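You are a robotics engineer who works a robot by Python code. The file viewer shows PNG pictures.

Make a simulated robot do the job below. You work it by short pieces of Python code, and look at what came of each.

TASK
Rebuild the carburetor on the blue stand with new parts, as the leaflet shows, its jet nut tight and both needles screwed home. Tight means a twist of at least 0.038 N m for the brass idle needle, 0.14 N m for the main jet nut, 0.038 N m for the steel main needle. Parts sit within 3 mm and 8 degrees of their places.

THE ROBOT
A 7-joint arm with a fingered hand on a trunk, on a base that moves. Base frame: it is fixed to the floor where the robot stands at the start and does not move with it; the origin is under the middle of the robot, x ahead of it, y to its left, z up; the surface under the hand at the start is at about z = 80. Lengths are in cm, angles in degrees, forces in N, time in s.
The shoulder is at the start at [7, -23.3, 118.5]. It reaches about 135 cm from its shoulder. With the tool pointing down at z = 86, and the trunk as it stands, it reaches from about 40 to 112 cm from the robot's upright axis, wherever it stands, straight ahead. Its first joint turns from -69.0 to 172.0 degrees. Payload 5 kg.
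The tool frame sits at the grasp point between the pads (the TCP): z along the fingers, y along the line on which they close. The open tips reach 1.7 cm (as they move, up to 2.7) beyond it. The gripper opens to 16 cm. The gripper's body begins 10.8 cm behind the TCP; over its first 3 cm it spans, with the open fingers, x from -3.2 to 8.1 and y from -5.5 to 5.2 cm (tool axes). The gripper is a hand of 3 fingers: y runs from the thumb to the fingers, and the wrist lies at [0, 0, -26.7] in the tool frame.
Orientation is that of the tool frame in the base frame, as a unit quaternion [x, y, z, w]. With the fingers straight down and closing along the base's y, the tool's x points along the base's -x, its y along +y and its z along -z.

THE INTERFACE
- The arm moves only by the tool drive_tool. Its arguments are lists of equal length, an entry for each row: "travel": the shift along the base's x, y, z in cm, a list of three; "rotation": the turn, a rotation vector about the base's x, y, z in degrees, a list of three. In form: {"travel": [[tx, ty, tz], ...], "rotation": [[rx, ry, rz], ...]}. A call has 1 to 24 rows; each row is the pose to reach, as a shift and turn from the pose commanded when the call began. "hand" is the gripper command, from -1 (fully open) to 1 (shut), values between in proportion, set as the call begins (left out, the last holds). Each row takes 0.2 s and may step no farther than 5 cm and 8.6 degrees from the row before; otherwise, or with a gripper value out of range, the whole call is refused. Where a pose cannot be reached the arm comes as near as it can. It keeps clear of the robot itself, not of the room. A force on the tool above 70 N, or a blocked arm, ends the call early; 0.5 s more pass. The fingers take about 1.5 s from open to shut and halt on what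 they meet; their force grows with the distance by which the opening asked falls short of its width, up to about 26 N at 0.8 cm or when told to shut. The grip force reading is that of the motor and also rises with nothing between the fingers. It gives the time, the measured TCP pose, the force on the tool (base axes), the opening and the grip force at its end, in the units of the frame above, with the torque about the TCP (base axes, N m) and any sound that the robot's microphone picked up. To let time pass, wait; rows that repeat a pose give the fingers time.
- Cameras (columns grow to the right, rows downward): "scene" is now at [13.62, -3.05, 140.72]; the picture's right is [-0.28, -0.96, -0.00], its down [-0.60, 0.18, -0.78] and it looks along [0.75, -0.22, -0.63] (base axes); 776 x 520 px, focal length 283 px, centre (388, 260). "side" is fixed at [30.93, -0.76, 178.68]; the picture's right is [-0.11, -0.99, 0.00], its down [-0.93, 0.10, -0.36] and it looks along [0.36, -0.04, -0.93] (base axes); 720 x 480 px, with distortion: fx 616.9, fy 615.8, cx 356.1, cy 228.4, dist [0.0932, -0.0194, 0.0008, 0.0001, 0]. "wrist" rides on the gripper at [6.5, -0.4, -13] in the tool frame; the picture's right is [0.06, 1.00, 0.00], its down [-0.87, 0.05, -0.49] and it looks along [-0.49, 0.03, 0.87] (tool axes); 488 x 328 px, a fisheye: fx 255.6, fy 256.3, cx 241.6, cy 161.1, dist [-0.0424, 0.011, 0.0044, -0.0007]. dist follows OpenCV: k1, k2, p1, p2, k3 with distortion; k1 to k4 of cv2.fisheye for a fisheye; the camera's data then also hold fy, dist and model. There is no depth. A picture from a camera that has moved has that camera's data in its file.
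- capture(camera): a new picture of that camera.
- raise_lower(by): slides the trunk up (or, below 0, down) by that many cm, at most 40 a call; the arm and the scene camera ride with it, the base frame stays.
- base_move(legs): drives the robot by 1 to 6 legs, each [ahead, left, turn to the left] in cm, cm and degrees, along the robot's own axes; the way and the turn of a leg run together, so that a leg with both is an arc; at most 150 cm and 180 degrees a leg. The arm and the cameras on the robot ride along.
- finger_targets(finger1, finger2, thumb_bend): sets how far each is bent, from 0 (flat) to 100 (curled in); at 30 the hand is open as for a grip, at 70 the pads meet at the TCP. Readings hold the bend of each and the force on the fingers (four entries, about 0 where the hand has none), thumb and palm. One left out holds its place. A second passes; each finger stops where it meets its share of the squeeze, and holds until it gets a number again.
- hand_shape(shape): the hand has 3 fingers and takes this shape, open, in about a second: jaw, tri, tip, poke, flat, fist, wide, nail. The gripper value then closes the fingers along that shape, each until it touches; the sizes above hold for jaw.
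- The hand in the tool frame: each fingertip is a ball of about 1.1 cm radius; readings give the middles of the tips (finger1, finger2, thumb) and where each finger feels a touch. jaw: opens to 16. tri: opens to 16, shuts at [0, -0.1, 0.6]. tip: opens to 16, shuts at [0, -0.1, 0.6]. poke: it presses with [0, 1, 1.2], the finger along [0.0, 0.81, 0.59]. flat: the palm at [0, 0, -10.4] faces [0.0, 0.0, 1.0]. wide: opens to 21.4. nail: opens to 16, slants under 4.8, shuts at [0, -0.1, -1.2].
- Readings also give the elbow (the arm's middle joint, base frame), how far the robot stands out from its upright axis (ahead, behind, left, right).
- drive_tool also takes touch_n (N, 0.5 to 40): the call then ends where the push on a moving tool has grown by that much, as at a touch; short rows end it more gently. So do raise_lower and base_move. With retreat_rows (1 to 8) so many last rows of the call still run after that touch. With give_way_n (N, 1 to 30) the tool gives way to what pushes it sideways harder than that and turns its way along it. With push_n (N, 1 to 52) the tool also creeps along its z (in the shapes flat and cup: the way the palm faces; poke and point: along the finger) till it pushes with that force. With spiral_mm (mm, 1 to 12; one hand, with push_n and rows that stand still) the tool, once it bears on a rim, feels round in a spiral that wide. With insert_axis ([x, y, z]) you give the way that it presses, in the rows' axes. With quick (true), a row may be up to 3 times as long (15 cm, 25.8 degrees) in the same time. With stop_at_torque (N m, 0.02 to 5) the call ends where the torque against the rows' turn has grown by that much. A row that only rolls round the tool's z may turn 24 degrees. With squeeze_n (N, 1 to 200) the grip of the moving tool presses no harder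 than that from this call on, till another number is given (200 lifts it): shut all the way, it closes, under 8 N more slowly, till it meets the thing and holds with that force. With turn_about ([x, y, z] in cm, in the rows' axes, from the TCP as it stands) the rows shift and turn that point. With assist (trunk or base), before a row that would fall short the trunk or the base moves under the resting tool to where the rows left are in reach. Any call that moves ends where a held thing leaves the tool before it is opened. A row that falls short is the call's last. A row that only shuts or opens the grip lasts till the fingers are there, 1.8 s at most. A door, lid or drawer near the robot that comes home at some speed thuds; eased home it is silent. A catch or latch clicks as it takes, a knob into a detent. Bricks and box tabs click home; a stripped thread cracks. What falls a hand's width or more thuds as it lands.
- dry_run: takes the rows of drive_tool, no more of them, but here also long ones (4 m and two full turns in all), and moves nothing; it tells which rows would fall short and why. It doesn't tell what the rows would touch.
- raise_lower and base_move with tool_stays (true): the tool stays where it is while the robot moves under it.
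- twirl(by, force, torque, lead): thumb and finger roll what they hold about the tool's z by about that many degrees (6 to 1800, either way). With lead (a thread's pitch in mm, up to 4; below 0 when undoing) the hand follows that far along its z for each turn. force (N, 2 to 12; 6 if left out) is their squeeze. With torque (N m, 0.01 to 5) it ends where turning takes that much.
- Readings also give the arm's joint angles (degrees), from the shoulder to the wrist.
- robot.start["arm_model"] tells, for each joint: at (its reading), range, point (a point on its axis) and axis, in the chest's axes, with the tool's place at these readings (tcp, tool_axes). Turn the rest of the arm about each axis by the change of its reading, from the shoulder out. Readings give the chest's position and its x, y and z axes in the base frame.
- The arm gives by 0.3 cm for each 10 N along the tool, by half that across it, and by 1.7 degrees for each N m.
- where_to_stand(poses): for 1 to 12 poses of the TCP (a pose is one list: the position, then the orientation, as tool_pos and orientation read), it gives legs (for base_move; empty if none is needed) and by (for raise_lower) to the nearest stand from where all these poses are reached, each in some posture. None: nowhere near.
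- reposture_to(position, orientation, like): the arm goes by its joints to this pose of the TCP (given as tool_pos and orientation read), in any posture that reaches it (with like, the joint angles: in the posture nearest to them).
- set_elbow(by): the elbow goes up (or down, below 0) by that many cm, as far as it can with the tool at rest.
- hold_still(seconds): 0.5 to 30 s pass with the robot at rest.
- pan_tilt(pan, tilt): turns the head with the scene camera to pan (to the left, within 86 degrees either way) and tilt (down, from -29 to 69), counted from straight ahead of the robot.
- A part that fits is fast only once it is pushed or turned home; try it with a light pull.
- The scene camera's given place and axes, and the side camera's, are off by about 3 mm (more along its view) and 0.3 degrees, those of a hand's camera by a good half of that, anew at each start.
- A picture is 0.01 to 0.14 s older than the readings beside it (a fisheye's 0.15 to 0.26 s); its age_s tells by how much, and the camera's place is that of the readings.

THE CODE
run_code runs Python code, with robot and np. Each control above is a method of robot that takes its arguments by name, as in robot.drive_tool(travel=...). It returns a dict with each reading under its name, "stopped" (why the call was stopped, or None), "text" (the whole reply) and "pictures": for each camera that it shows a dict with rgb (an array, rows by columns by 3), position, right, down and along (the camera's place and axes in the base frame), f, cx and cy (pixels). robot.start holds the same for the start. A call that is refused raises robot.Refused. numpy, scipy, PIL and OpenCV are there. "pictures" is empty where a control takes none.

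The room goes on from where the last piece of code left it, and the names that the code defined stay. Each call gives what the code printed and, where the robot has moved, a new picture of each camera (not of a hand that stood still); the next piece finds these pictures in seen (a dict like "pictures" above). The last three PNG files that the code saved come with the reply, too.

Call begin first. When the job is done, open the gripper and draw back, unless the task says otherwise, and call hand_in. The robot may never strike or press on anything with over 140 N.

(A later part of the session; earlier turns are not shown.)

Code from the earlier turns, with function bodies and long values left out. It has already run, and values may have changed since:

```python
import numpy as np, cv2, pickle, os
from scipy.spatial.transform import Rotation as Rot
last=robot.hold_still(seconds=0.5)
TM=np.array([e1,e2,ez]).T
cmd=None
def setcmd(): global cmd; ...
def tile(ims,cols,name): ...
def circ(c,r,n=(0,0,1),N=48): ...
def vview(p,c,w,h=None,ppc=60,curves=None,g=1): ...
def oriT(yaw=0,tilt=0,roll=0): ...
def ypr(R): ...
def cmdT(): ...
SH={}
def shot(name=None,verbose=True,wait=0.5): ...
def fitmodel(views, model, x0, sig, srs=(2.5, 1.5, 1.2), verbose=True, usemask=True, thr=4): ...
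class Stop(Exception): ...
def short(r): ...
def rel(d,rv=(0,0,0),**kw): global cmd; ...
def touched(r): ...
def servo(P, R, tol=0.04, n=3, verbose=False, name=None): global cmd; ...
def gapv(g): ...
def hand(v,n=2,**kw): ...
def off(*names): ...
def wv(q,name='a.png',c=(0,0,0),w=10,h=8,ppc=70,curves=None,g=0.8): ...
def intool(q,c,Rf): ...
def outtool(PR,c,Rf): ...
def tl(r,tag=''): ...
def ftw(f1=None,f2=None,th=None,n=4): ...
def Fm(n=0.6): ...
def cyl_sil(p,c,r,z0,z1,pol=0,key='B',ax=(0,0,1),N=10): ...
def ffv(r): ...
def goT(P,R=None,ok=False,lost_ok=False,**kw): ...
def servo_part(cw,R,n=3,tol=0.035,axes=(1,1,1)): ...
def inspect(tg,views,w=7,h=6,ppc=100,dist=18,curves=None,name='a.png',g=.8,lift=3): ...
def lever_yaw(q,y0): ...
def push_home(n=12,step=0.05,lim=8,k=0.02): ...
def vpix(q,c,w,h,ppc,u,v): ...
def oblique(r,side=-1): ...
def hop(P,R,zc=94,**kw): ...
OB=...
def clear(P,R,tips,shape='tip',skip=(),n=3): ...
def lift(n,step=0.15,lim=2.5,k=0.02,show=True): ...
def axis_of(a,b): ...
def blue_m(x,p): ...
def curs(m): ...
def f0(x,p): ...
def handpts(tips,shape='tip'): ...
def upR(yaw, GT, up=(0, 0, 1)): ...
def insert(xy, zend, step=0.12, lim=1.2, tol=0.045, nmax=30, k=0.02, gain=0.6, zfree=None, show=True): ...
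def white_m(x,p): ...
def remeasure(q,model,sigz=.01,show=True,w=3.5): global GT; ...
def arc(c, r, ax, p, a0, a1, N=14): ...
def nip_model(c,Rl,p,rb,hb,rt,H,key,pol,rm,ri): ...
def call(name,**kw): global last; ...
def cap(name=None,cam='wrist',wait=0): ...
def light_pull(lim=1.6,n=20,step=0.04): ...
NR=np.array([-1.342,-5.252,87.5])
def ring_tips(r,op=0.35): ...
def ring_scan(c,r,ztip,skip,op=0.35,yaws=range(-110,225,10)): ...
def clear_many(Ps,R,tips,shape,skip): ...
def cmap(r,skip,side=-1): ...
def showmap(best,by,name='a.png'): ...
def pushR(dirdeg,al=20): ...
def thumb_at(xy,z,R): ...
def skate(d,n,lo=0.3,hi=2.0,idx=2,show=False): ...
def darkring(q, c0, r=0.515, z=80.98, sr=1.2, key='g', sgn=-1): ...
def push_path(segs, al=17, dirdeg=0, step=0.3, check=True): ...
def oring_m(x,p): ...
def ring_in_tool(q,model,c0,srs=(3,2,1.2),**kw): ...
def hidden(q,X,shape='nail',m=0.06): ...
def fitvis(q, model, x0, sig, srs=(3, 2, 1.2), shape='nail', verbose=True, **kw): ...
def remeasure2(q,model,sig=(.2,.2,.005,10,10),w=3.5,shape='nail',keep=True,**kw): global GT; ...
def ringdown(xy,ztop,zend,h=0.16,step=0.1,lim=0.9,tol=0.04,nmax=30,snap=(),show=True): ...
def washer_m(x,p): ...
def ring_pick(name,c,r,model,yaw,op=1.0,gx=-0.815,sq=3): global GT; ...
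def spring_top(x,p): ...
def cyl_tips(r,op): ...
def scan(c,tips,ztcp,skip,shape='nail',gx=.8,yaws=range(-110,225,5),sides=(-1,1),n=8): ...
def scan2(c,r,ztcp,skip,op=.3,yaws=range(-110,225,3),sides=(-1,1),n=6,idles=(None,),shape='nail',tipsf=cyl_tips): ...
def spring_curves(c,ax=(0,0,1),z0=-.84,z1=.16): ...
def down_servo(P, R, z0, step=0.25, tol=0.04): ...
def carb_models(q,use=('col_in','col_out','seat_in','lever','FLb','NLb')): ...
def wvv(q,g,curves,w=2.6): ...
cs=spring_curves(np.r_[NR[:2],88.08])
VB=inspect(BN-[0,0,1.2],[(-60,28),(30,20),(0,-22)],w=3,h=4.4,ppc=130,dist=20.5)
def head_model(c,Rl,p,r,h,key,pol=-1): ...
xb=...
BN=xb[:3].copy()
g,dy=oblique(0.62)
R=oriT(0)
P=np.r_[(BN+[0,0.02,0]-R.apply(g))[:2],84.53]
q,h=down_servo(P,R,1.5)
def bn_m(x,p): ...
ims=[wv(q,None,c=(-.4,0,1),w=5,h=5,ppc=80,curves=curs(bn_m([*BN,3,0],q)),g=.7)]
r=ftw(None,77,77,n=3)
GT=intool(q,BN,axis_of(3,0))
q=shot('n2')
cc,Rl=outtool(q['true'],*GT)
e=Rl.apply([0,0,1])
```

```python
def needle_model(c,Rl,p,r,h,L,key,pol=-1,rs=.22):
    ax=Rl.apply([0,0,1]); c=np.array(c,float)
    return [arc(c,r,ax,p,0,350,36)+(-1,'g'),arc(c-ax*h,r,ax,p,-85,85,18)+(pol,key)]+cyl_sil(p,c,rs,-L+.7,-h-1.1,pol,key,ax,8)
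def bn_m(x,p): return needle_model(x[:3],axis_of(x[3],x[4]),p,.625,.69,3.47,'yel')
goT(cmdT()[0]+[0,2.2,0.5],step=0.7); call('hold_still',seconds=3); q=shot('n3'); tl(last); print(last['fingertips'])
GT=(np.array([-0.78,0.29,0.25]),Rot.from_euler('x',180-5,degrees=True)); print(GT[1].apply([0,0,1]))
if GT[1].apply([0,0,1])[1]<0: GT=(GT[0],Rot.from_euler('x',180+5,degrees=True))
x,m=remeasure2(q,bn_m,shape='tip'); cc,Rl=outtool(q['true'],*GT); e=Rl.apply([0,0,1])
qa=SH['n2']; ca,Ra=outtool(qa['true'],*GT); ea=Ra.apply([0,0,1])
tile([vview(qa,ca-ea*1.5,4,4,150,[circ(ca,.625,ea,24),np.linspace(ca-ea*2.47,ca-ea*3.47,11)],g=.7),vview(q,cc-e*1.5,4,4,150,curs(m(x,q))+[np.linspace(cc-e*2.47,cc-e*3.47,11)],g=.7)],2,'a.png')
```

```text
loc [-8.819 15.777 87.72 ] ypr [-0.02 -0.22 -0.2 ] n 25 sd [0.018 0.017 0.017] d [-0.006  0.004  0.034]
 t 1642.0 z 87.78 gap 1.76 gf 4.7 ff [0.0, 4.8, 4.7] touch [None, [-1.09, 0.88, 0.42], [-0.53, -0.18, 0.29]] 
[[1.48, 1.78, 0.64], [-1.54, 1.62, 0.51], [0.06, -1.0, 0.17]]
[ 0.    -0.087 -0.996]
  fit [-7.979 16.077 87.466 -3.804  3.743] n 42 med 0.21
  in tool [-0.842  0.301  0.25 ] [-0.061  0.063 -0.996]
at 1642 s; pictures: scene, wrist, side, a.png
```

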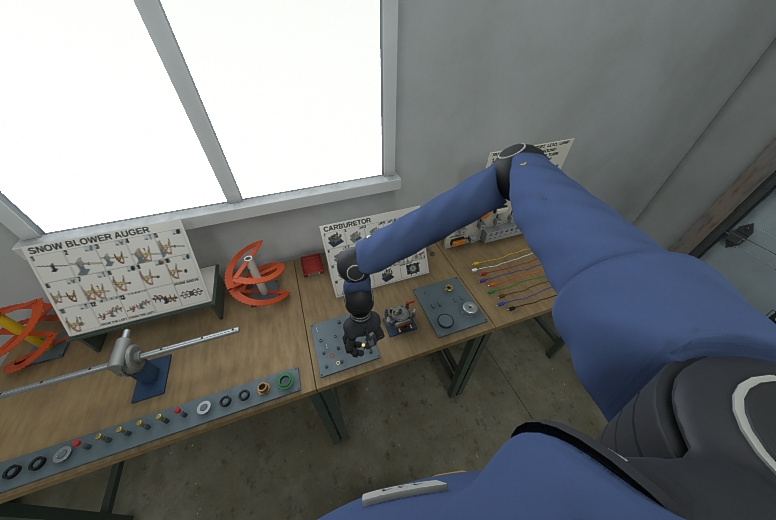

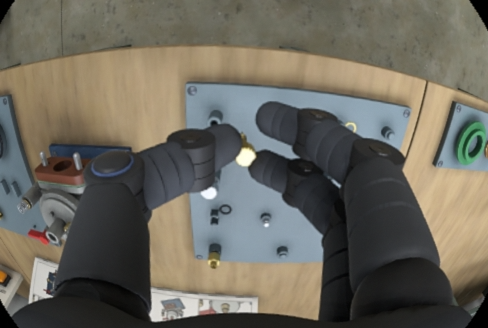

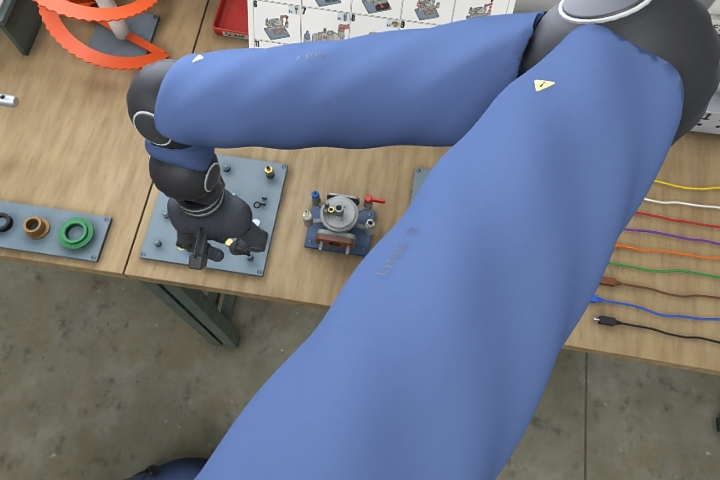

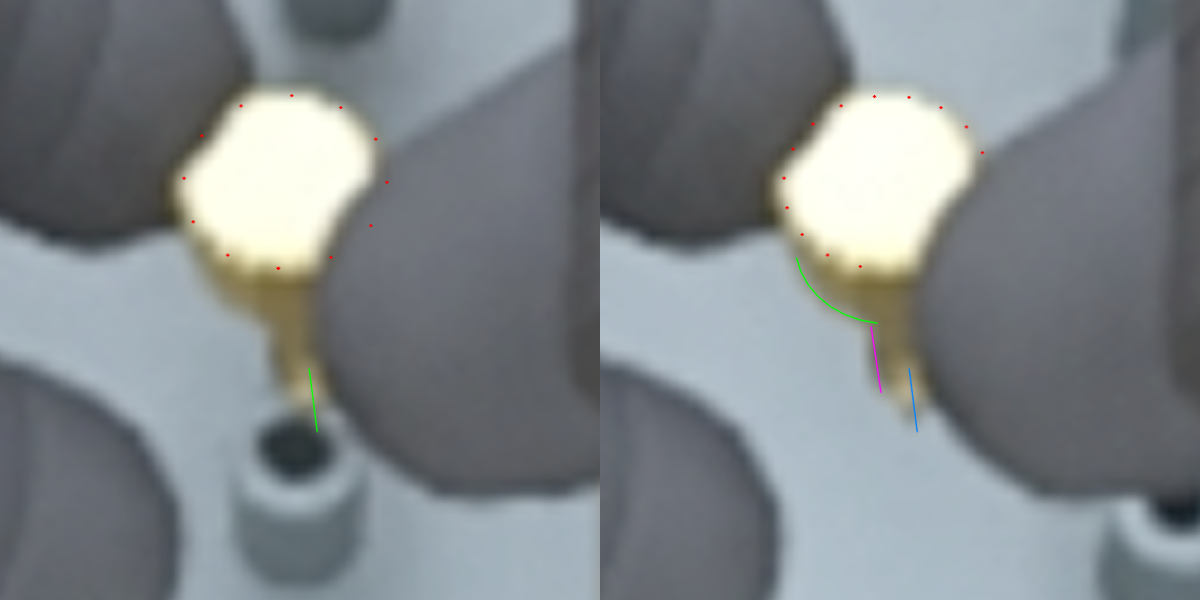

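```python
del OB['bneedle']; OB['holdBN']=(-8.11,13.75,.52,82.7)
goT(np.r_[cmdT()[0][:2],85.2],step=0.5); f0=ffv(last); zs=[]
for i in range(16):
    r=rel((0,0,-0.07)); F=Fm(0.7); q=shot(verbose=False,wait=0); f=ffv(last); zs.append((q['true'][0][2].round(2),F[2].round(1))); 
    if F[2]>0.8: break
print(zs); tl(last); zc_=q['true'][0][2]
goT(cmdT()[0]+[0,0,1.2],step=0.3,lost_ok=True); q=shot('n4'); x,m=remeasure2(q,bn_m,shape='tip',keep=False)
cc,Rl=outtool(q['true'],*GT); e=Rl.apply([0,0,1]); CV_=cc-e*2.5
tile([vview(q,CV_,3,3,300,None,g=.8)],1,'a.png')
```

```text
[(np.float64(85.23), np.float64(-0.4)), (np.float64(85.15), np.float64(-0.1)), (np.float64(85.02), np.float64(-0.3)), (np.float64(84.99), np.float64(-0.1)), (np.float64(85.0), np.float64(0.1)), (np.float64(84.87), np.float64(-0.1)), (np.float64(84.83), np.float64(-0.2)), (np.float64(84.81), np.float64(-0.2)), (np.float64(84.66), np.float64(0.0)), (np.float64(84.56), np.float64(0.2)), (np.float64(84.5), np.float64(0.2)), (np.float64(84.5), np.float64(0.1)), (np.float64(84.41), np.float64(1.7))]
 t 1659.3 z 84.4 gap 1.75 gf 5.1 ff [0.0, 5.0, 4.9] touch [None, [-1.08, 0.71, 0.44], [-0.52, -0.12, 0.3]] 
loc [-8.873 15.786 85.615] ypr [-0.03 -0.24 -0.23] n 22 sd [0.016 0.017 0.018] d [ 0.02  -0.023  0.052]
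  fit [-8.035 16.087 85.36  -3.834  4.042] n 42 med 0.21
  in tool [-0.839  0.303  0.25 ] [-0.066  0.063 -0.996]
at 1661 s; pictures: scene, wrist, side, a.png
```

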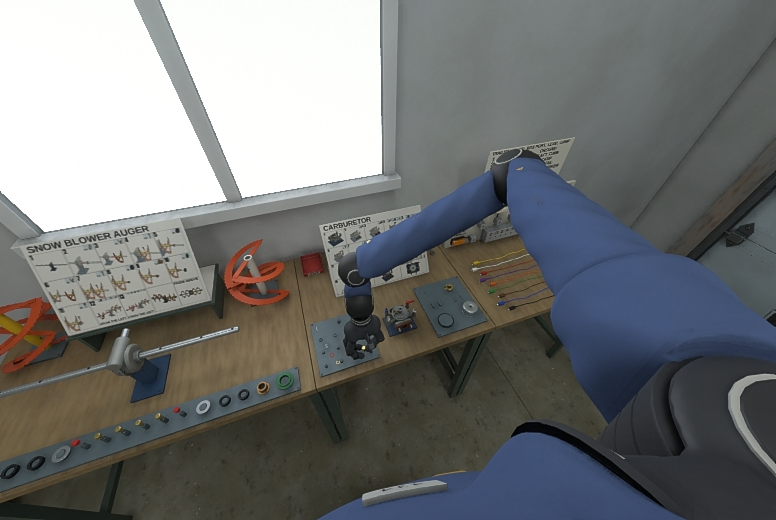

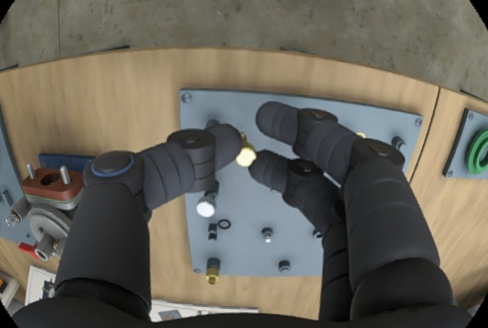

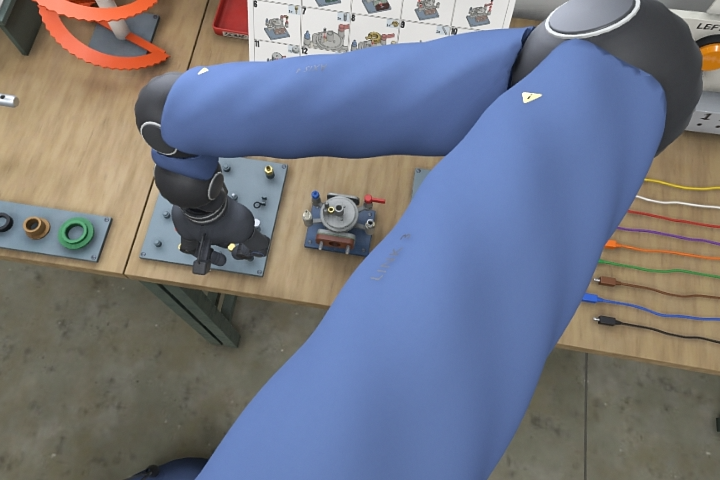

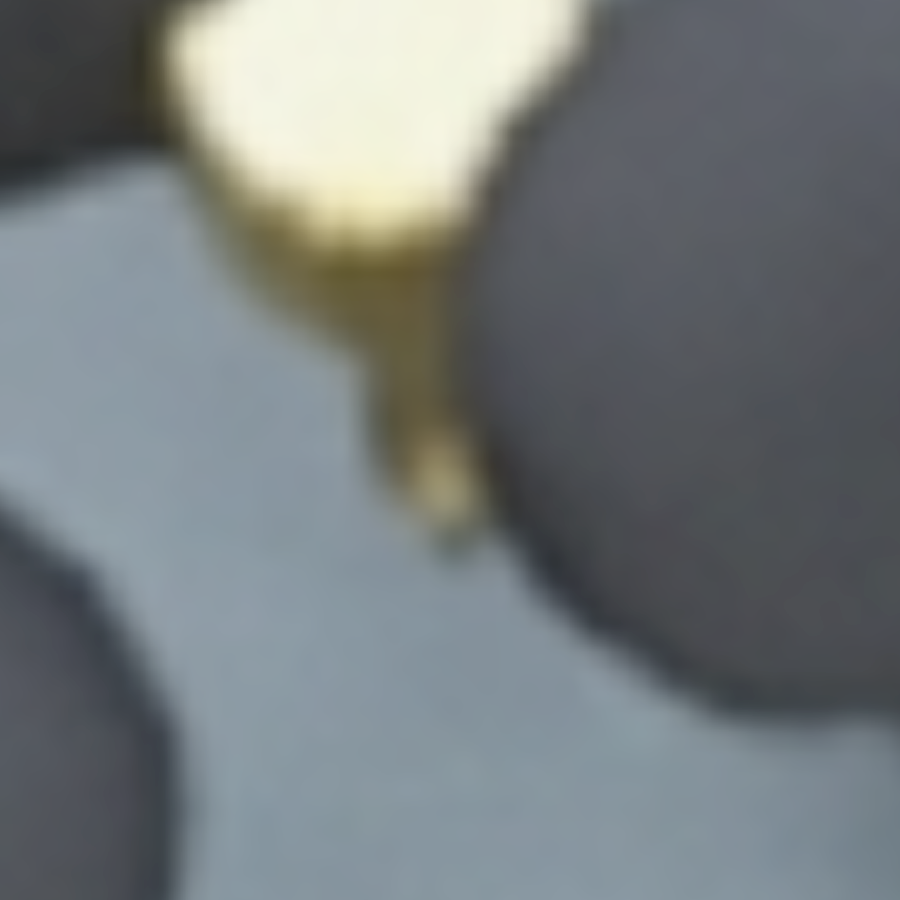

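```python
def vtool(q,C,w,h,ppc,u,v,zt):
    P,R=q['true']; X=vpix(q,C,w,h,ppc,u,v); o=R.inv().apply(q['position']-P); d=R.inv().apply(X-P)-o
    return o+d*(zt-o[2])/d[2]
tip=vtool(q,CV_,3,3,300,456,535,3.65); top_=np.array([-0.84,0.30,0.25]); a=top_-tip; LB=np.linalg.norm(a); a/=LB; print(tip,a,LB)
def rot_to(a):
    w=np.cross([0,0,1],a); s=np.linalg.norm(w); return Rot.from_rotvec(w/s*np.arctan2(s,a[2]))
GT=(tip,rot_to(a))
tips=np.array(last['fingertips'])
for yw in range(-60,181,20):
    R=upR(yw,GT); print(yw,clear(np.r_[NR[:2],88.9-3.4]-R.apply(GT[0]),R,tips,skip=('NR',),n=2))
R=upR(60,GT); cw=np.r_[NR[:2],88.15+0.5]
goT(np.r_[cmdT()[0][:2],95],step=2); hop(cw+[0,0,1.5]-R.apply(GT[0]),R,zc=95,step=2,rstep=5); tl(last)
q=servo_part(cw,R,n=2); cc,Rl=outtool(q['true'],*GT); e=Rl.apply([0,0,1])
def ncurves(cc,e,L=3.4,r=.625): return [circ(cc+e*L,r,e,24),np.linspace(cc,cc+e*1.0,11)]
tile([vview(q,cc+e*.7,4,4,200,ncurves(cc,e)+[circ(np.r_[NR[:2],88.1],.46,N=24)],g=.8)],1,'a.png')
```

```text
[-0.771  0.128  3.65 ] [-0.02   0.05  -0.999] 3.405037538880514
-60 [(-0.06, 'plate', 'f1'), (0.04, 'rim', 'f1')]
-40 [(0.04, 'rim', 'f1'), (0.14, 'col', 'f1')]
-20 [(0.42, 'rim', 'f1'), (0.76, 'spacer0', 'f1')]
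0 [(0.55, 'rim', 'f2'), (0.78, 'col', 'f2')]
20 [(0.28, 'rim', 'f2'), (0.61, 'plate', 'f2')]
40 [(0.27, 'rim', 'f2'), (0.59, 'plate', 'f2')]
60 [(0.53, 'rim', 'f2'), (0.97, 'plate', 'f2')]
80 [(1.11, 'rim', 'f2'), (1.58, 'spacer0', 'f2')]
100 [(1.48, 'FR', 'th'), (1.51, 'lev2', 'th')]
120 [(1.18, 'FR', 'th'), (1.47, 'lev1', 'th')]
140 [(1.12, 'rim', 'th'), (1.17, 'FR', 'th')]
160 [(0.86, 'rim', 'th'), (1.17, 'col', 'th')]
180 [(0.63, 'col', 'th'), (0.7, 'rim', 'th')]
 t 1666.4 z 93.65 gap 1.75 gf 5.1 ff [0.0, 4.7, 4.8] touch [None, [-1.11, 0.77, 0.43], [-0.53, -0.19, 0.29]] 
  part [-1.265 -5.252 88.736] n 50
  part [-1.304 -5.19  88.667] n 52
  part [-1.376 -5.299 88.645] n 48
at 1670 s; pictures: scene, wrist, side, a.png
```

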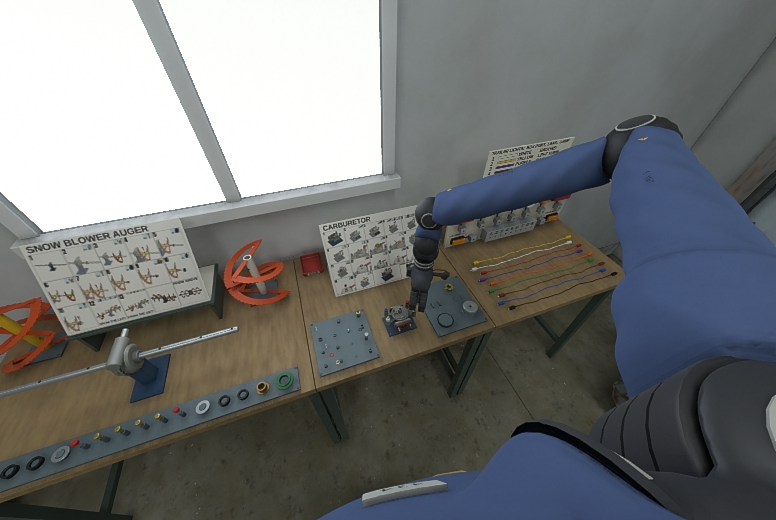

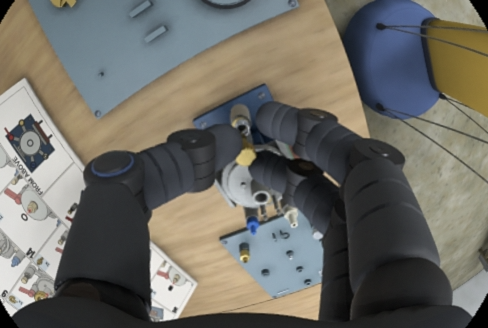

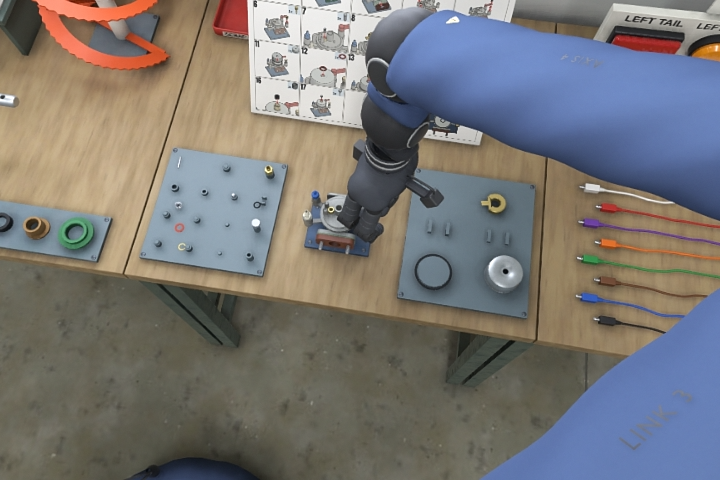

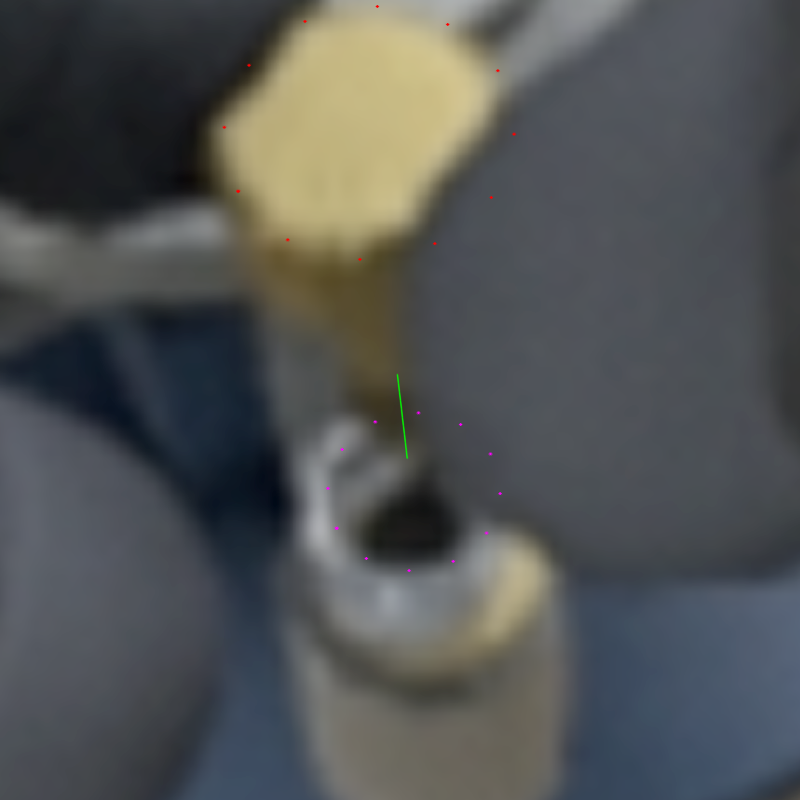

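```python
q,why,hs=insert(NR,85.4,step=0.15,lim=1.0,zfree=87.3,nmax=34); print(why,hs); tl(last)
cc,Rl=outtool(q['true'],*GT); e=Rl.apply([0,0,1])
tile([vview(q,cc+e*2.5,4,4,200,ncurves(cc,e)[:1]+[circ(np.r_[NR[:2],88.1],.46,N=24)],g=.8)],1,'a.png')
```

```text
0 e [ 0.01 -0.01] z 88.48 F [-0.1  0.2 -0.2] [0.  4.6 4.7]   
1 e [-0.02 -0.03] z 88.37 F [0.  0.2 0.3] [0.  4.6 4.7]   
2 e [-0.08  0.03] z 88.21 F [-0.1 -0.4 -0.2] [0.  4.8 4.7]   
3 e [-0.04  0.06] z 88.05 F [-0.1  0.2 -0.1] [0.  4.7 4.8]   
4 e [-0.02 -0.01] z 87.88 F [-0.2  0.2 -0.5] [0.  4.7 4.8]   
5 e [ 0.04 -0.05] z 87.79 F [-0.3 -0.2  0.1] [0.1 4.7 4.6]   
6 e [ 0.02 -0.06] z 87.65 F [ 0.1 -0.1  0. ] [0.  4.6 4.7]   
7 e [0.01 0.04] z 87.48 F [-0.1 -0.2 -0.2] [0.  4.7 4.7]   
8 e [-0.03  0.02] z 87.34 F [-0.1 -0.3 -0.3] [0.  4.8 4.8]   
9 e [0.02 0.07] z 87.09 F [-0.3 -0.1  0.1] [0.  4.8 4.8]   
10 e [ 0.05 -0.01] z 87.03 F [-0.1  0.2 -0.2] [0.1 4.9 4.6]   
11 e [-0.05 -0.09] z 86.87 F [-0.   0.5 -0.1] [0.1 4.8 4.6]   
12 e [ 0.01 -0.03] z 86.64 F [ 0.2  0.2 -0.2] [0.  4.7 4.6]   
13 e [-0.04 -0.02] z 86.5 F [ 0.1 -0.1 -0.1] [0.  4.9 4.5]   
14 e [0.01 0.01] z 86.35 F [-0.1 -0.  -0.2] [0.  4.9 4.6]   
15 e [0.06 0.04] z 86.17 F [ 0.1  0.  -0.2] [0.  4.8 4.8]   
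16 e [-0.01 -0.01] z 86.1 F [-0.  -0.1  0.1] [0.  4.8 4.7]   
17 e [0.03 0.02] z 85.95 F [-0.   0.3  0.1] [0.1 4.8 4.6]   
18 e [0.   0.01] z 85.75 F [ 1.3  0.9 -1.4] [0.  4.5 4.6]   
19 e [0.04 0.03] z 85.67 F [ 0.8 -0.6  2.2] [0.1 4.8 5.4]   
force []
 t 1693.2 z 89.28 gap 1.76 gf 5.0 ff [0.1, 4.8, 5.4] touch [None, [-1.08, 0.81, 0.37], [-0.51, -0.27, 0.27]]
at 1693 s; pictures: scene, wrist, side, a.png
```

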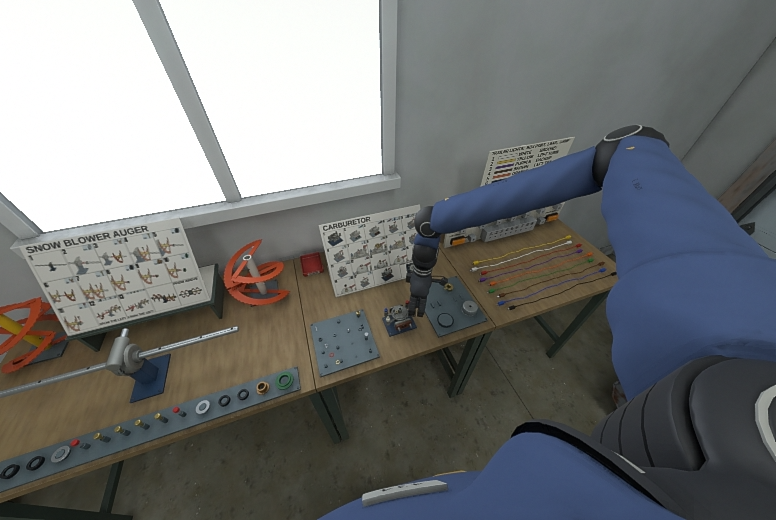

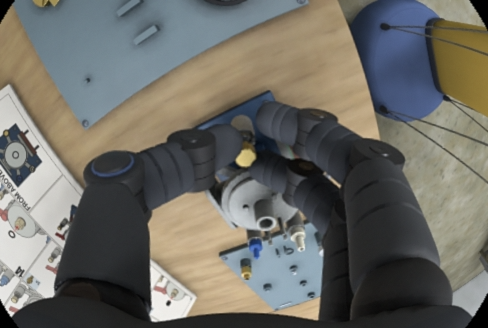

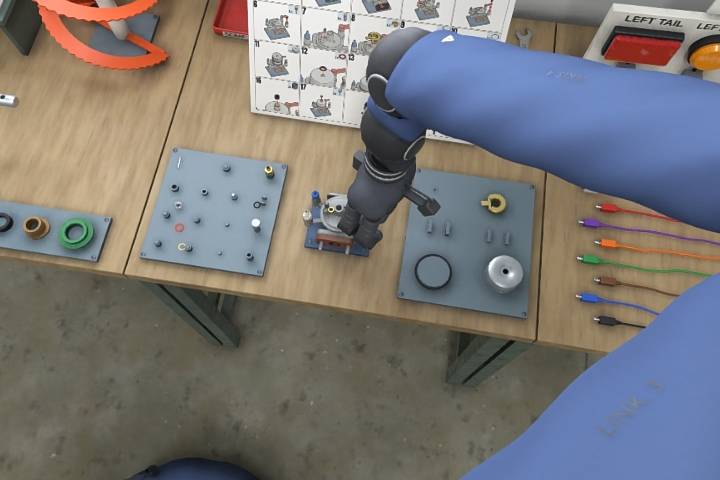

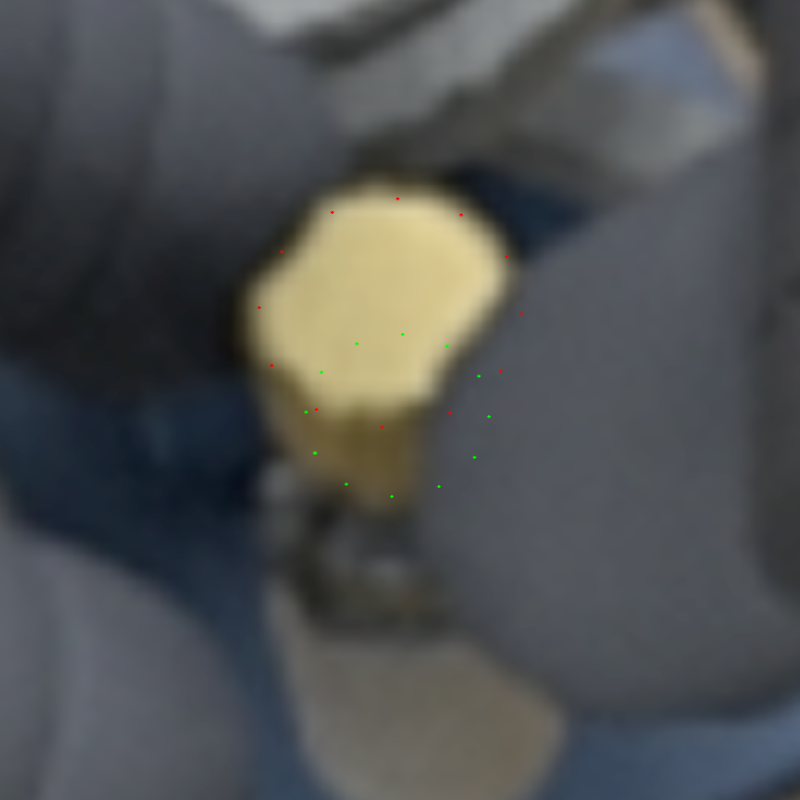

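```python
rel((0,0,0.05)); r=hand(gapv(1.5),5,squeeze_n=5); tl(r); print(last['fingertips'])
q=shot('n5')
def head_z(q,xy,z0,r=.625,h=.69,key='yel',shape='tip',verbose=False):
    x,m=fitvis(q,lambda x,p:[arc([x[1],x[2],x[0]],r,(0,0,1),p,0,350,36)+(-1,key),],[z0,*xy[:2]],[.3,.003,.003],shape=shape,verbose=verbose); return x[0],m(x,q)
z,m=head_z(q,NR,89.1,key='g',verbose=True)
tile([vview(q,np.r_[NR[:2],88.6],4,4,150,curs(m),g=.8)],1,'a.png')
def FT(n=8,sec=0.5):
    Fs=[];Ts=[]
    for i in range(n):
        r=call('hold_still',seconds=sec); Fs.append(np.array(r['mean force'])@TM); Ts.append(np.array(r['torque'])@TM)
    return np.array(Fs),np.array(Ts)
Fs,Ts=FT(10); print(Ts[:,2],Ts.mean(0),Ts.std(0),Fs.mean(0),Fs.std(0)); print(last['text'][:600])
g,dy=oblique(0.62); g[1]=-0.02
def obl_tips(r,o):
    g,dy=oblique(r); return [[1.5,dy/2-.05+o if o>0 else 0.6,.6],[-1.5,dy/2-.05+o,.65],[0,-dy/2-.05-o,.5]]
for yw in range(-100,221,20):
    R=oriT(yw); P=np.r_[(NR-R.apply(g))[:2],88.85-0.25+0.58]; print(yw,min(clear(P,R,obl_tips(.62,o),skip=('NR',),n=1)[0] for o in(0,.4)))
```

```text
t 1694.7 z 89.29 gap 1.41 gf 0.1 ff [0.1, 0.7, 1.0] touch [None, [-1.0, 0.88, 0.46], [-0.48, -0.38, 0.35]] 
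[[1.51, 1.66, 0.51], [-1.51, 1.66, 0.58], [-0.04, -1.22, 0.22]]
loc [-1.551 -6.148 89.246] ypr [59.59  1.06  2.86] n 44 sd [0.013 0.01  0.016] d [-0.07   0.     0.017]
  fit [89.204 -1.342 -5.252] n 32 med 0.22
[ 0.01 -0.01  0.01  0.   -0.03  0.03  0.   -0.02 -0.02 -0.02] [-0.006 -0.006 -0.005] [0.023 0.015 0.017] [ 0.083 -0.352 -0.055] [0.194 0.194 0.259]
time: 1700.3
tool_pos: [66.64, -7.89, 89.29]
orientation: [-0.376, 0.926, 0.026, 0.0]
wrist_force: [0.0, 0.4, -0.6]
mean force: [0.22, -0.35, -0.02]
torque: [0.01, -0.01, -0.02]
finger_gap: 1.42
gripper_force: 0.2
shape: tip
bend: [67.0, 68.0, 68.0]
finger forces: [0.0, 1.1, 0.0, 0.1, 1.2, 0.0]
fingertips: [[1.51, 1.66, 0.51], [-1.43, 1.7, 0.54], [-0.08, -1.19, 0.13]]
touch: [-, [-1.14, 0.78, 0.4], [-0.54, -0.24, 0.32]]
joint angles: [88.6, 49.2, -122.5, 104.4, -56.8, -6.2, -6.7]
elbow: [39.2, -31.71, 149.03]
trunk travel left (down, up): [-91.1, 2.9]
robot x, y, heading: [11.83, 42.14, -15.4]
-100 (-0.06, 'plate', 'f1')
-80 (-0.06, 'plate', 'f1')
-60 (-0.06, 'plate', 'f1')
-40 (-0.11, 'col', 'f1')
-20 (0.23, 'rim', 'f1')
0 (0.11, 'rim', 'f2')
20 (0.03, 'rim', 'f2')
40 (0.03, 'rim', 'f2')
60 (0.45, 'rim', 'f2')
80 (1.07, 'rim', 'f2')
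100 (0.98, 'FR', 'th')
120 (0.69, 'FR', 'th')
140 (0.57, 'rim', 'th')
160 (0.21, 'rim', 'th')
180 (0.09, 'rim', 'th')
200 (0.07, 'rim', 'th')
220 (0.07, 'rim', 'th')
at 1700 s; pictures: scene, wrist, side, a.png
```

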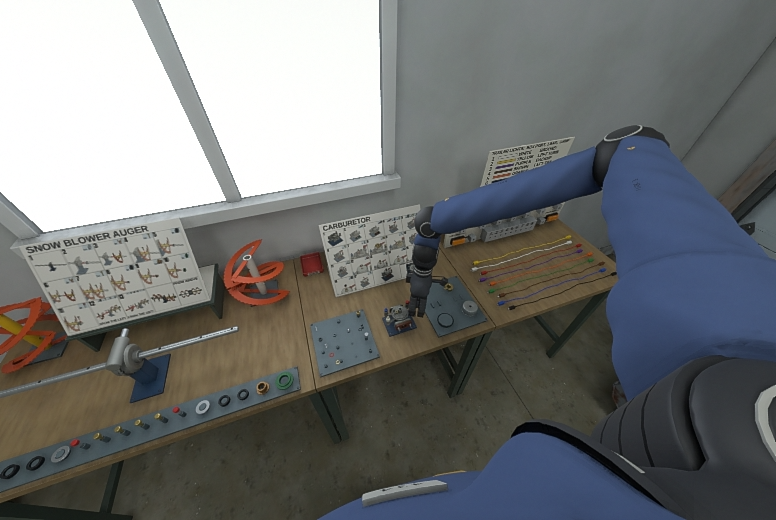

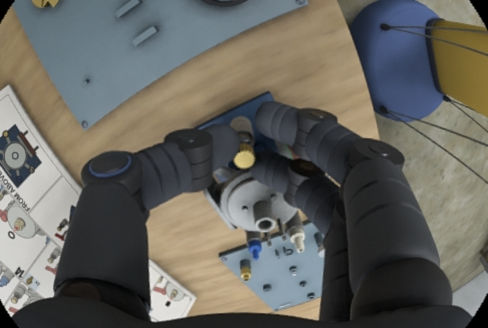

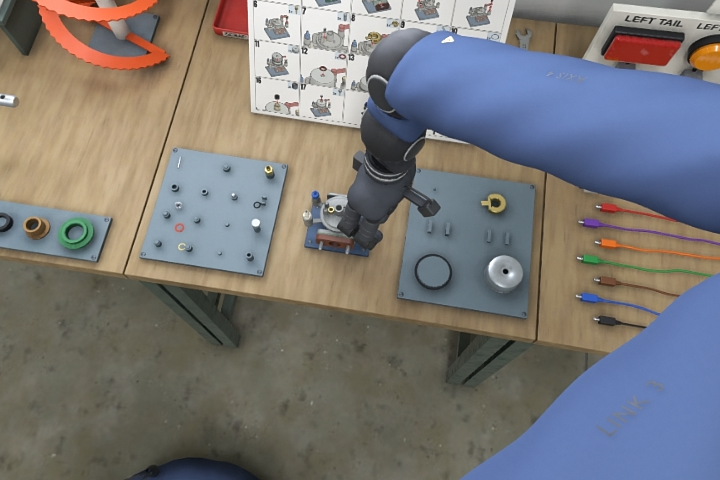

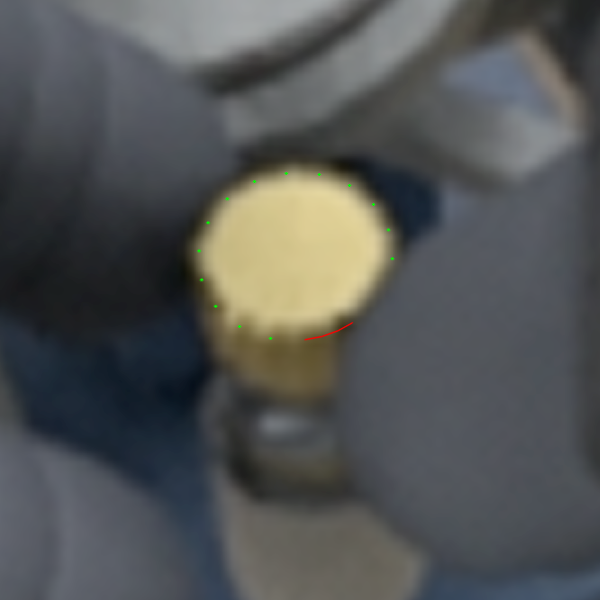

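```python
r=hand(gapv(3.0),5); tl(r); print(last['fingertips'],last['bend'])
goT(cmdT()[0]+[0,0,3],step=0.5,lost_ok=True); goT(cmdT()[0]+[0,0,4],oriT(100,0))
r=hand(gapv(1.5),5); print(last['fingertips'],last['bend'])
r=call('hand_shape',shape='tip'); setcmd(); r=hand(gapv(1.5),8); print(last['fingertips'],last['bend'])
```

```text
t 1701.9 z 89.29 gap 3.09 gf 0.1 ff [0.0, 0.0, 0.0] touch None 
[[1.44, 2.56, 0.66], [-1.51, 2.45, 0.54], [0.0, -2.66, 0.48]] [63.0, 63.0, 62.0]
[[1.58, 1.78, 0.61], [-1.58, 1.81, 0.66], [-0.02, -1.98, 0.46]] [66.0, 66.0, 65.0]
[[1.52, 1.82, 0.69], [-1.46, 1.86, 0.64], [0.0, -1.93, 0.48]] [66.0, 66.0, 67.0]
at 1712 s; pictures: scene, wrist, side
```

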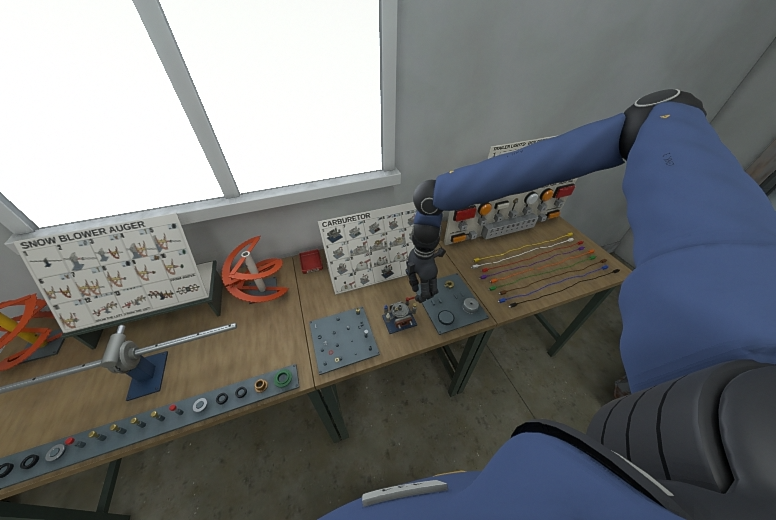

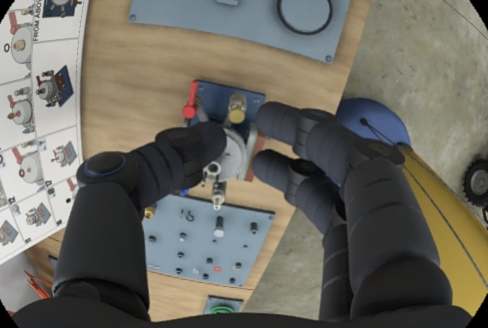

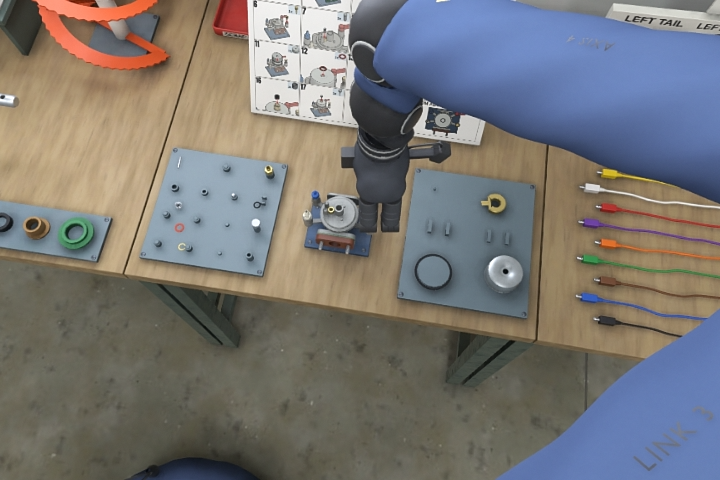

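```python
def swing(xy,deg,dz=0,rstep=8,**kw):
    # turn the hand about the vertical through xy (as the hand is commanded)
    global cmd
    P,R=cmdT(); n=max(1,int(np.ceil(abs(deg)/rstep))); X=np.r_[xy[0],xy[1],P[2]]; tr=[];ro=[]
    for i in range(1,n+1):
        a=deg*i/n; tr.append(TM@(X+Rot.from_euler('z',a,degrees=True).apply(P-X)-P+[0,0,dz*i/n])); ro.append([0,0,a])
    r=call('drive_tool',travel=[t.tolist() for t in tr],rotation=ro,**kw)
    cmd=(cmd[0]+tr[-1],Rot.from_euler('z',deg,degrees=True)*cmd[1])
    if r['stopped'] or short(r): setcmd(); print('  stop',r['stopped'],short(r))
    return r
def axis_torque(n,gt):
    Fs,Ts=FT(n); F=Fs.mean(0); rr=cmdT()[1].apply(gt)/100
    return F,Ts[:,2].mean()-np.cross(rr,F)[2]
def grip_pose(xy,ztop,yaw,g,below=0.25):
    R=oriT(yaw); return np.r_[(np.r_[xy[:2],0]-R.apply(g))[:2],ztop-below+0.58],R
def yaw_now():
    y=ypr(cmdT()[1])[0]; return y+360 if y<-125 else y
def stroke(xy,ztop,y0,y1,g,gap,sq,chunk=24,tlim=0.035,nt=3,key='yel',r=.625,show=True,below=0.25):
    # open fingers are round the head; swing back, grip, screw, let go
    P,R=grip_pose(xy,ztop,yaw_now(),g,below); goT(P,R,lost_ok=True)
    d=y0-yaw_now()
    while abs(d)>0.5:
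        s=np.clip(d,-96,96); rr=swing(xy,s); d-=s
        if touched(rr): tl(rr); raise Stop('touch on the back swing')
    P,R=grip_pose(xy,ztop,y0,g,below); q=servo(P,R,n=3,tol=0.045); z,m=head_z(q,xy,ztop,r=r,key=key)
    rr=hand(1,8,squeeze_n=sq); F,t0=axis_torque(2,g); print('grip: head',round(z,3),'ff',ffv(last),'F',F.round(1))
    y=y0; out=[]; hit=False
    while y>y1+0.5:
        corr=np.where(np.abs(F)>0.6,F*0.025,0)
        if np.abs(corr).max()>0: rel(corr); setbel=cmdT()
        X=(cmdT()[0]+cmdT()[1].apply(g))[:2]
        s=min(chunk,y-y1); rr=swing(X,-s); y-=s; F,t=axis_torque(nt,g); out.append(t)
        if show: print('  yaw',round(y),'F',F.round(1),'tq',round(t,3),ffv(last),last['finger_gap'])
        if t>tlim:
            F,t=axis_torque(8,g); print('   again',round(t,3))
            if t>tlim*0.8: hit=True; break
        if np.linalg.norm(F)>7 or min(ffv(last)[1:])<sq*0.3: print('  bad grip'); hit=None; break
    return z,out,hit
def letgo(gap):
    r=hand(gapv(gap),5); setcmd(); return r
g,dy=oblique(0.62); g[1]=-0.02; GAPN=dy-2.2+0.9; hand(gapv(GAPN),3,squeeze_n=4)
P,R=grip_pose(NR,89.2,170,g); goT(P+[0,0,2],R); q=servo(P+[0,0,1.2],R,n=2,tol=0.05); q,h=down_servo(P,R,1); print(h)
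z,out,hit=stroke(NR,89.2,170,26,g,GAPN,4); tl(last); letgo(GAPN)
q=shot(); z,m=head_z(q,NR,89.15,verbose=True); tile([vview(q,np.r_[NR[:2],88.6],4,4,150,curs(m),g=.8)],1,'a.png')
```

```text
False
grip: head 89.238 ff [0.  2.3 2.5] F [-0.2 -0.1  0.2]
  yaw 146 F [ 0.7 -0.3  0.1] tq 0.015 [0.  2.6 2.8] 0.34
  yaw 122 F [ 0.7 -1.1 -0. ] tq 0.003 [0.  2.4 3. ] 0.38
  yaw 98 F [-0.9  0.6  0. ] tq 0.003 [0.  3.3 2.1] 0.39
  yaw 74 F [ 0.5 -0.6  0.3] tq 0.019 [0.1 2.2 3. ] 0.39
  yaw 50 F [-0.1  0.5  0.9] tq -0.01 [0.1 3.8 3.2] 0.35
  yaw 26 F [-0.2  0.6  1.7] tq 0.025 [0.  3.8 3.3] 0.35
 t 1745.8 z 89.58 gap 0.35 gf 4.4 ff [0.0, 3.8, 3.3] touch [None, [-1.06, 0.58, 0.53], [-0.47, -0.48, 0.51]] 
loc [-1.946 -5.604 89.55 ] ypr [26.   -0.27  0.12] n 42 sd [0.015 0.019 0.016] d [-0.01   0.012  0.021]
  fit [89.247 -1.343 -5.252] n 32 med 0.16
at 1748 s; pictures: scene, wrist, side, a.png
```

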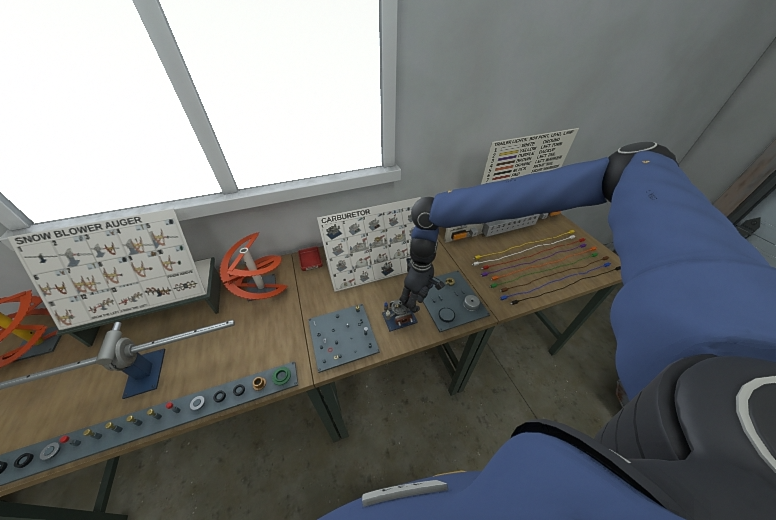

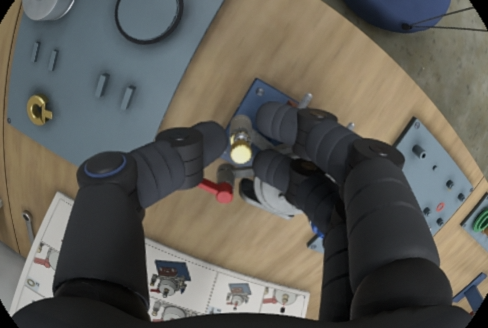

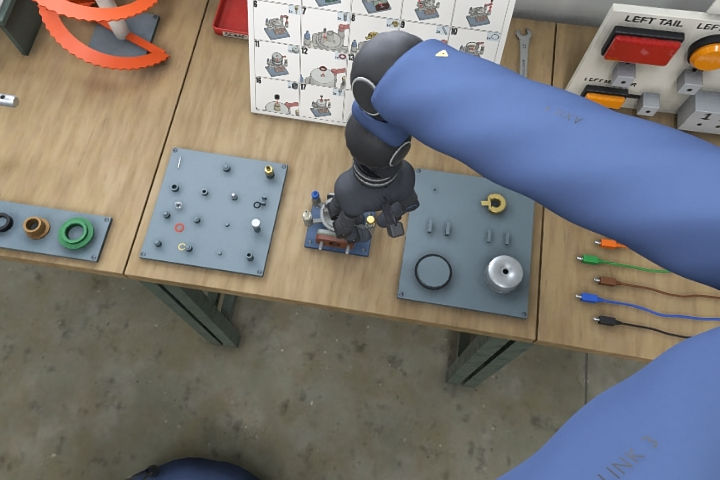

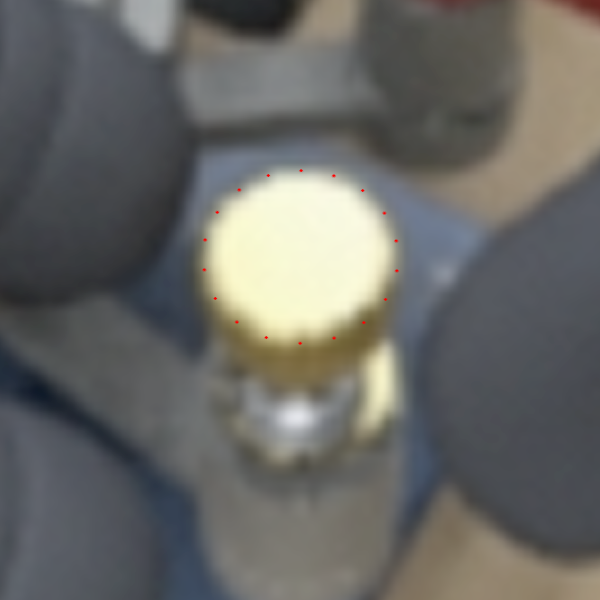

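```python
zt=89.2; log=[]
z,m=head_z(q,NR,zt,key='g'); print('end-yaw z',z)
for k in range(3):
    z0,out,hit=stroke(NR,zt,170,26,g,GAPN,5,key='g',show=False,nt=2); print(k,'tq',np.round(out,3),'mean',np.mean(out).round(3),hit,ffv(last))
    if hit is not False: break
    letgo(GAPN); q=shot(verbose=False); z,m=head_z(q,NR,zt,key='g'); print('   end-yaw z',z.round(3)); zt=0.5*(zt+z)
tile([vview(q,np.r_[NR[:2],88.6],4,4,150,curs(m),g=.8)],1,'a.png')
```

```text
end-yaw z 89.22215861989851
grip: head 89.16 ff [0.  3.4 6. ] F [ 0.9  2.1 -0.3]
0 tq [-0.006  0.007 -0.009  0.011 -0.005  0.024] mean 0.004 False [0.  3.9 5.2]
   end-yaw z 89.214
grip: head 89.098 ff [0.1 3.3 2.9] F [0.1 0.2 0.3]
1 tq [-0.022 -0.008  0.     0.019 -0.016  0.023] mean -0.001 False [0.  3.  2.4]
   end-yaw z 89.195
grip: head 89.084 ff [0.  3.9 5.8] F [ 0.7  1.3 -0.2]
2 tq [ 0.006  0.018  0.018 -0.004  0.002  0.009] mean 0.008 False [0.1 3.8 4.6]
   end-yaw z 89.194
at 1828 s; pictures: scene, wrist, side, a.png
```

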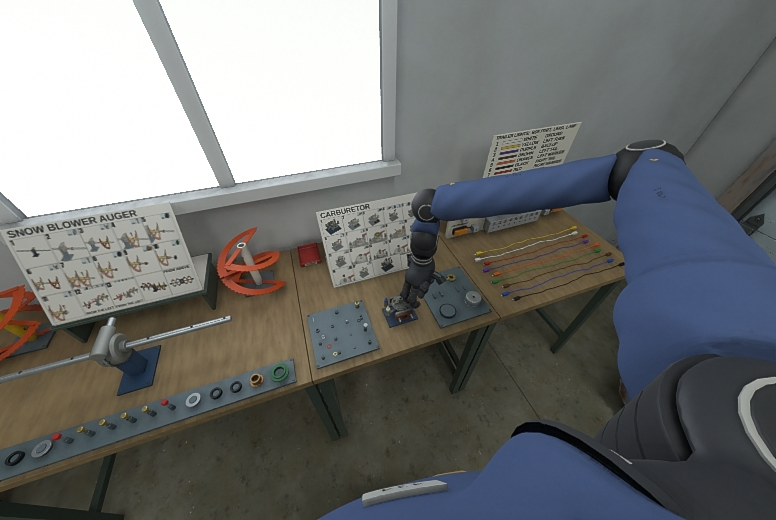

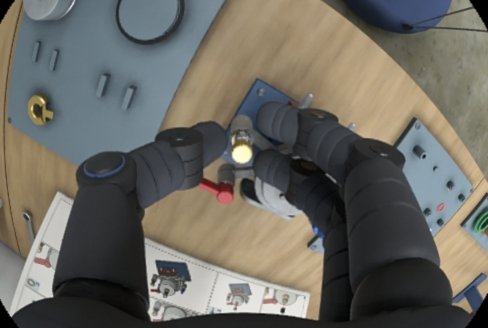

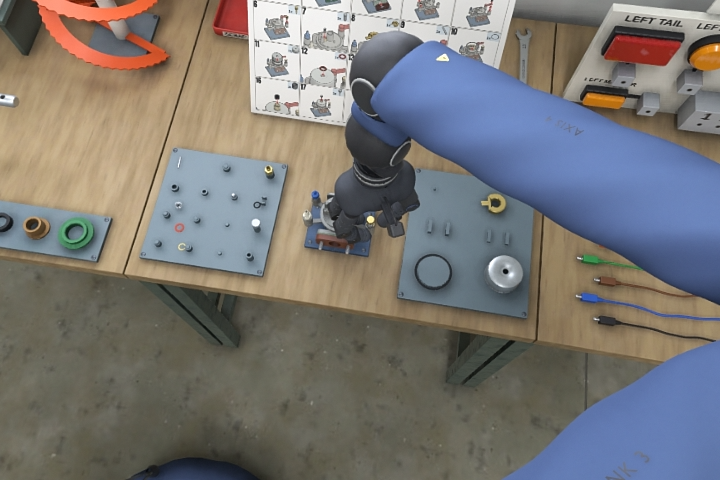

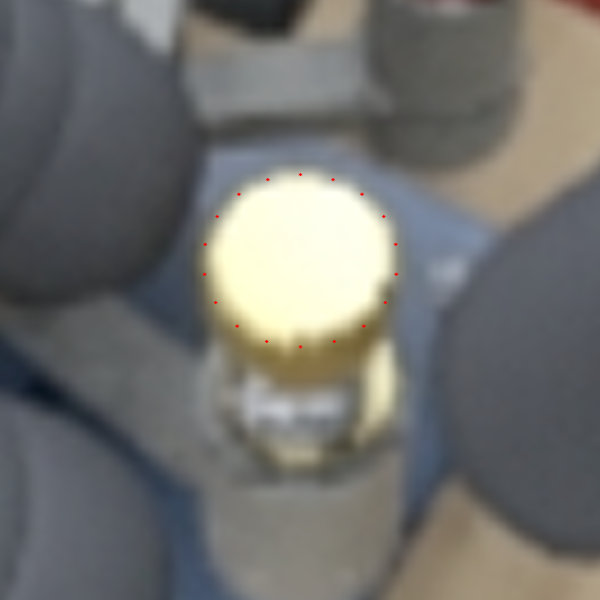

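```python
zt=89.13
for k in range(5):
    z0,out,hit=stroke(NR,zt,170,26,g,GAPN,5,key='g',show=False,nt=2); print(k,'tq',np.round(out,3),'mean',np.mean(out).round(3),hit,ffv(last))
    if hit is not False: break
    letgo(GAPN); q=shot(verbose=False); z,m=head_z(q,NR,zt,key='g'); print('   end-yaw z',z.round(3)); zt=0.5*zt+0.25*(z+z0)-0.02
q=shot(verbose=False); tile([vview(q,np.r_[NR[:2],88.6],4,4,150,curs(m),g=.8)],1,'a.png')
```

```text
grip: head 89.072 ff [0.  4.7 6. ] F [ 0.6  1.3 -0.1]
   again 0.003
0 tq [-0.026  0.031 -0.001  0.036  0.021  0.013] mean 0.012 False [0.  3.9 5.1]
   end-yaw z 89.137
grip: head 89.043 ff [0.1 3.5 5.9] F [0.9 2.2 0.3]
1 tq [-0.015  0.004  0.007  0.015  0.026  0.018] mean 0.009 False [0.  2.8 6. ]
   end-yaw z 89.124
grip: head 89.063 ff [0.  3.1 5.7] F [2.  1.4 0.2]
  bad grip
2 tq [0.004 0.009] mean 0.006 None [0.1 1.3 1.3]
at 1901 s; pictures: scene, wrist, side, a.png
```

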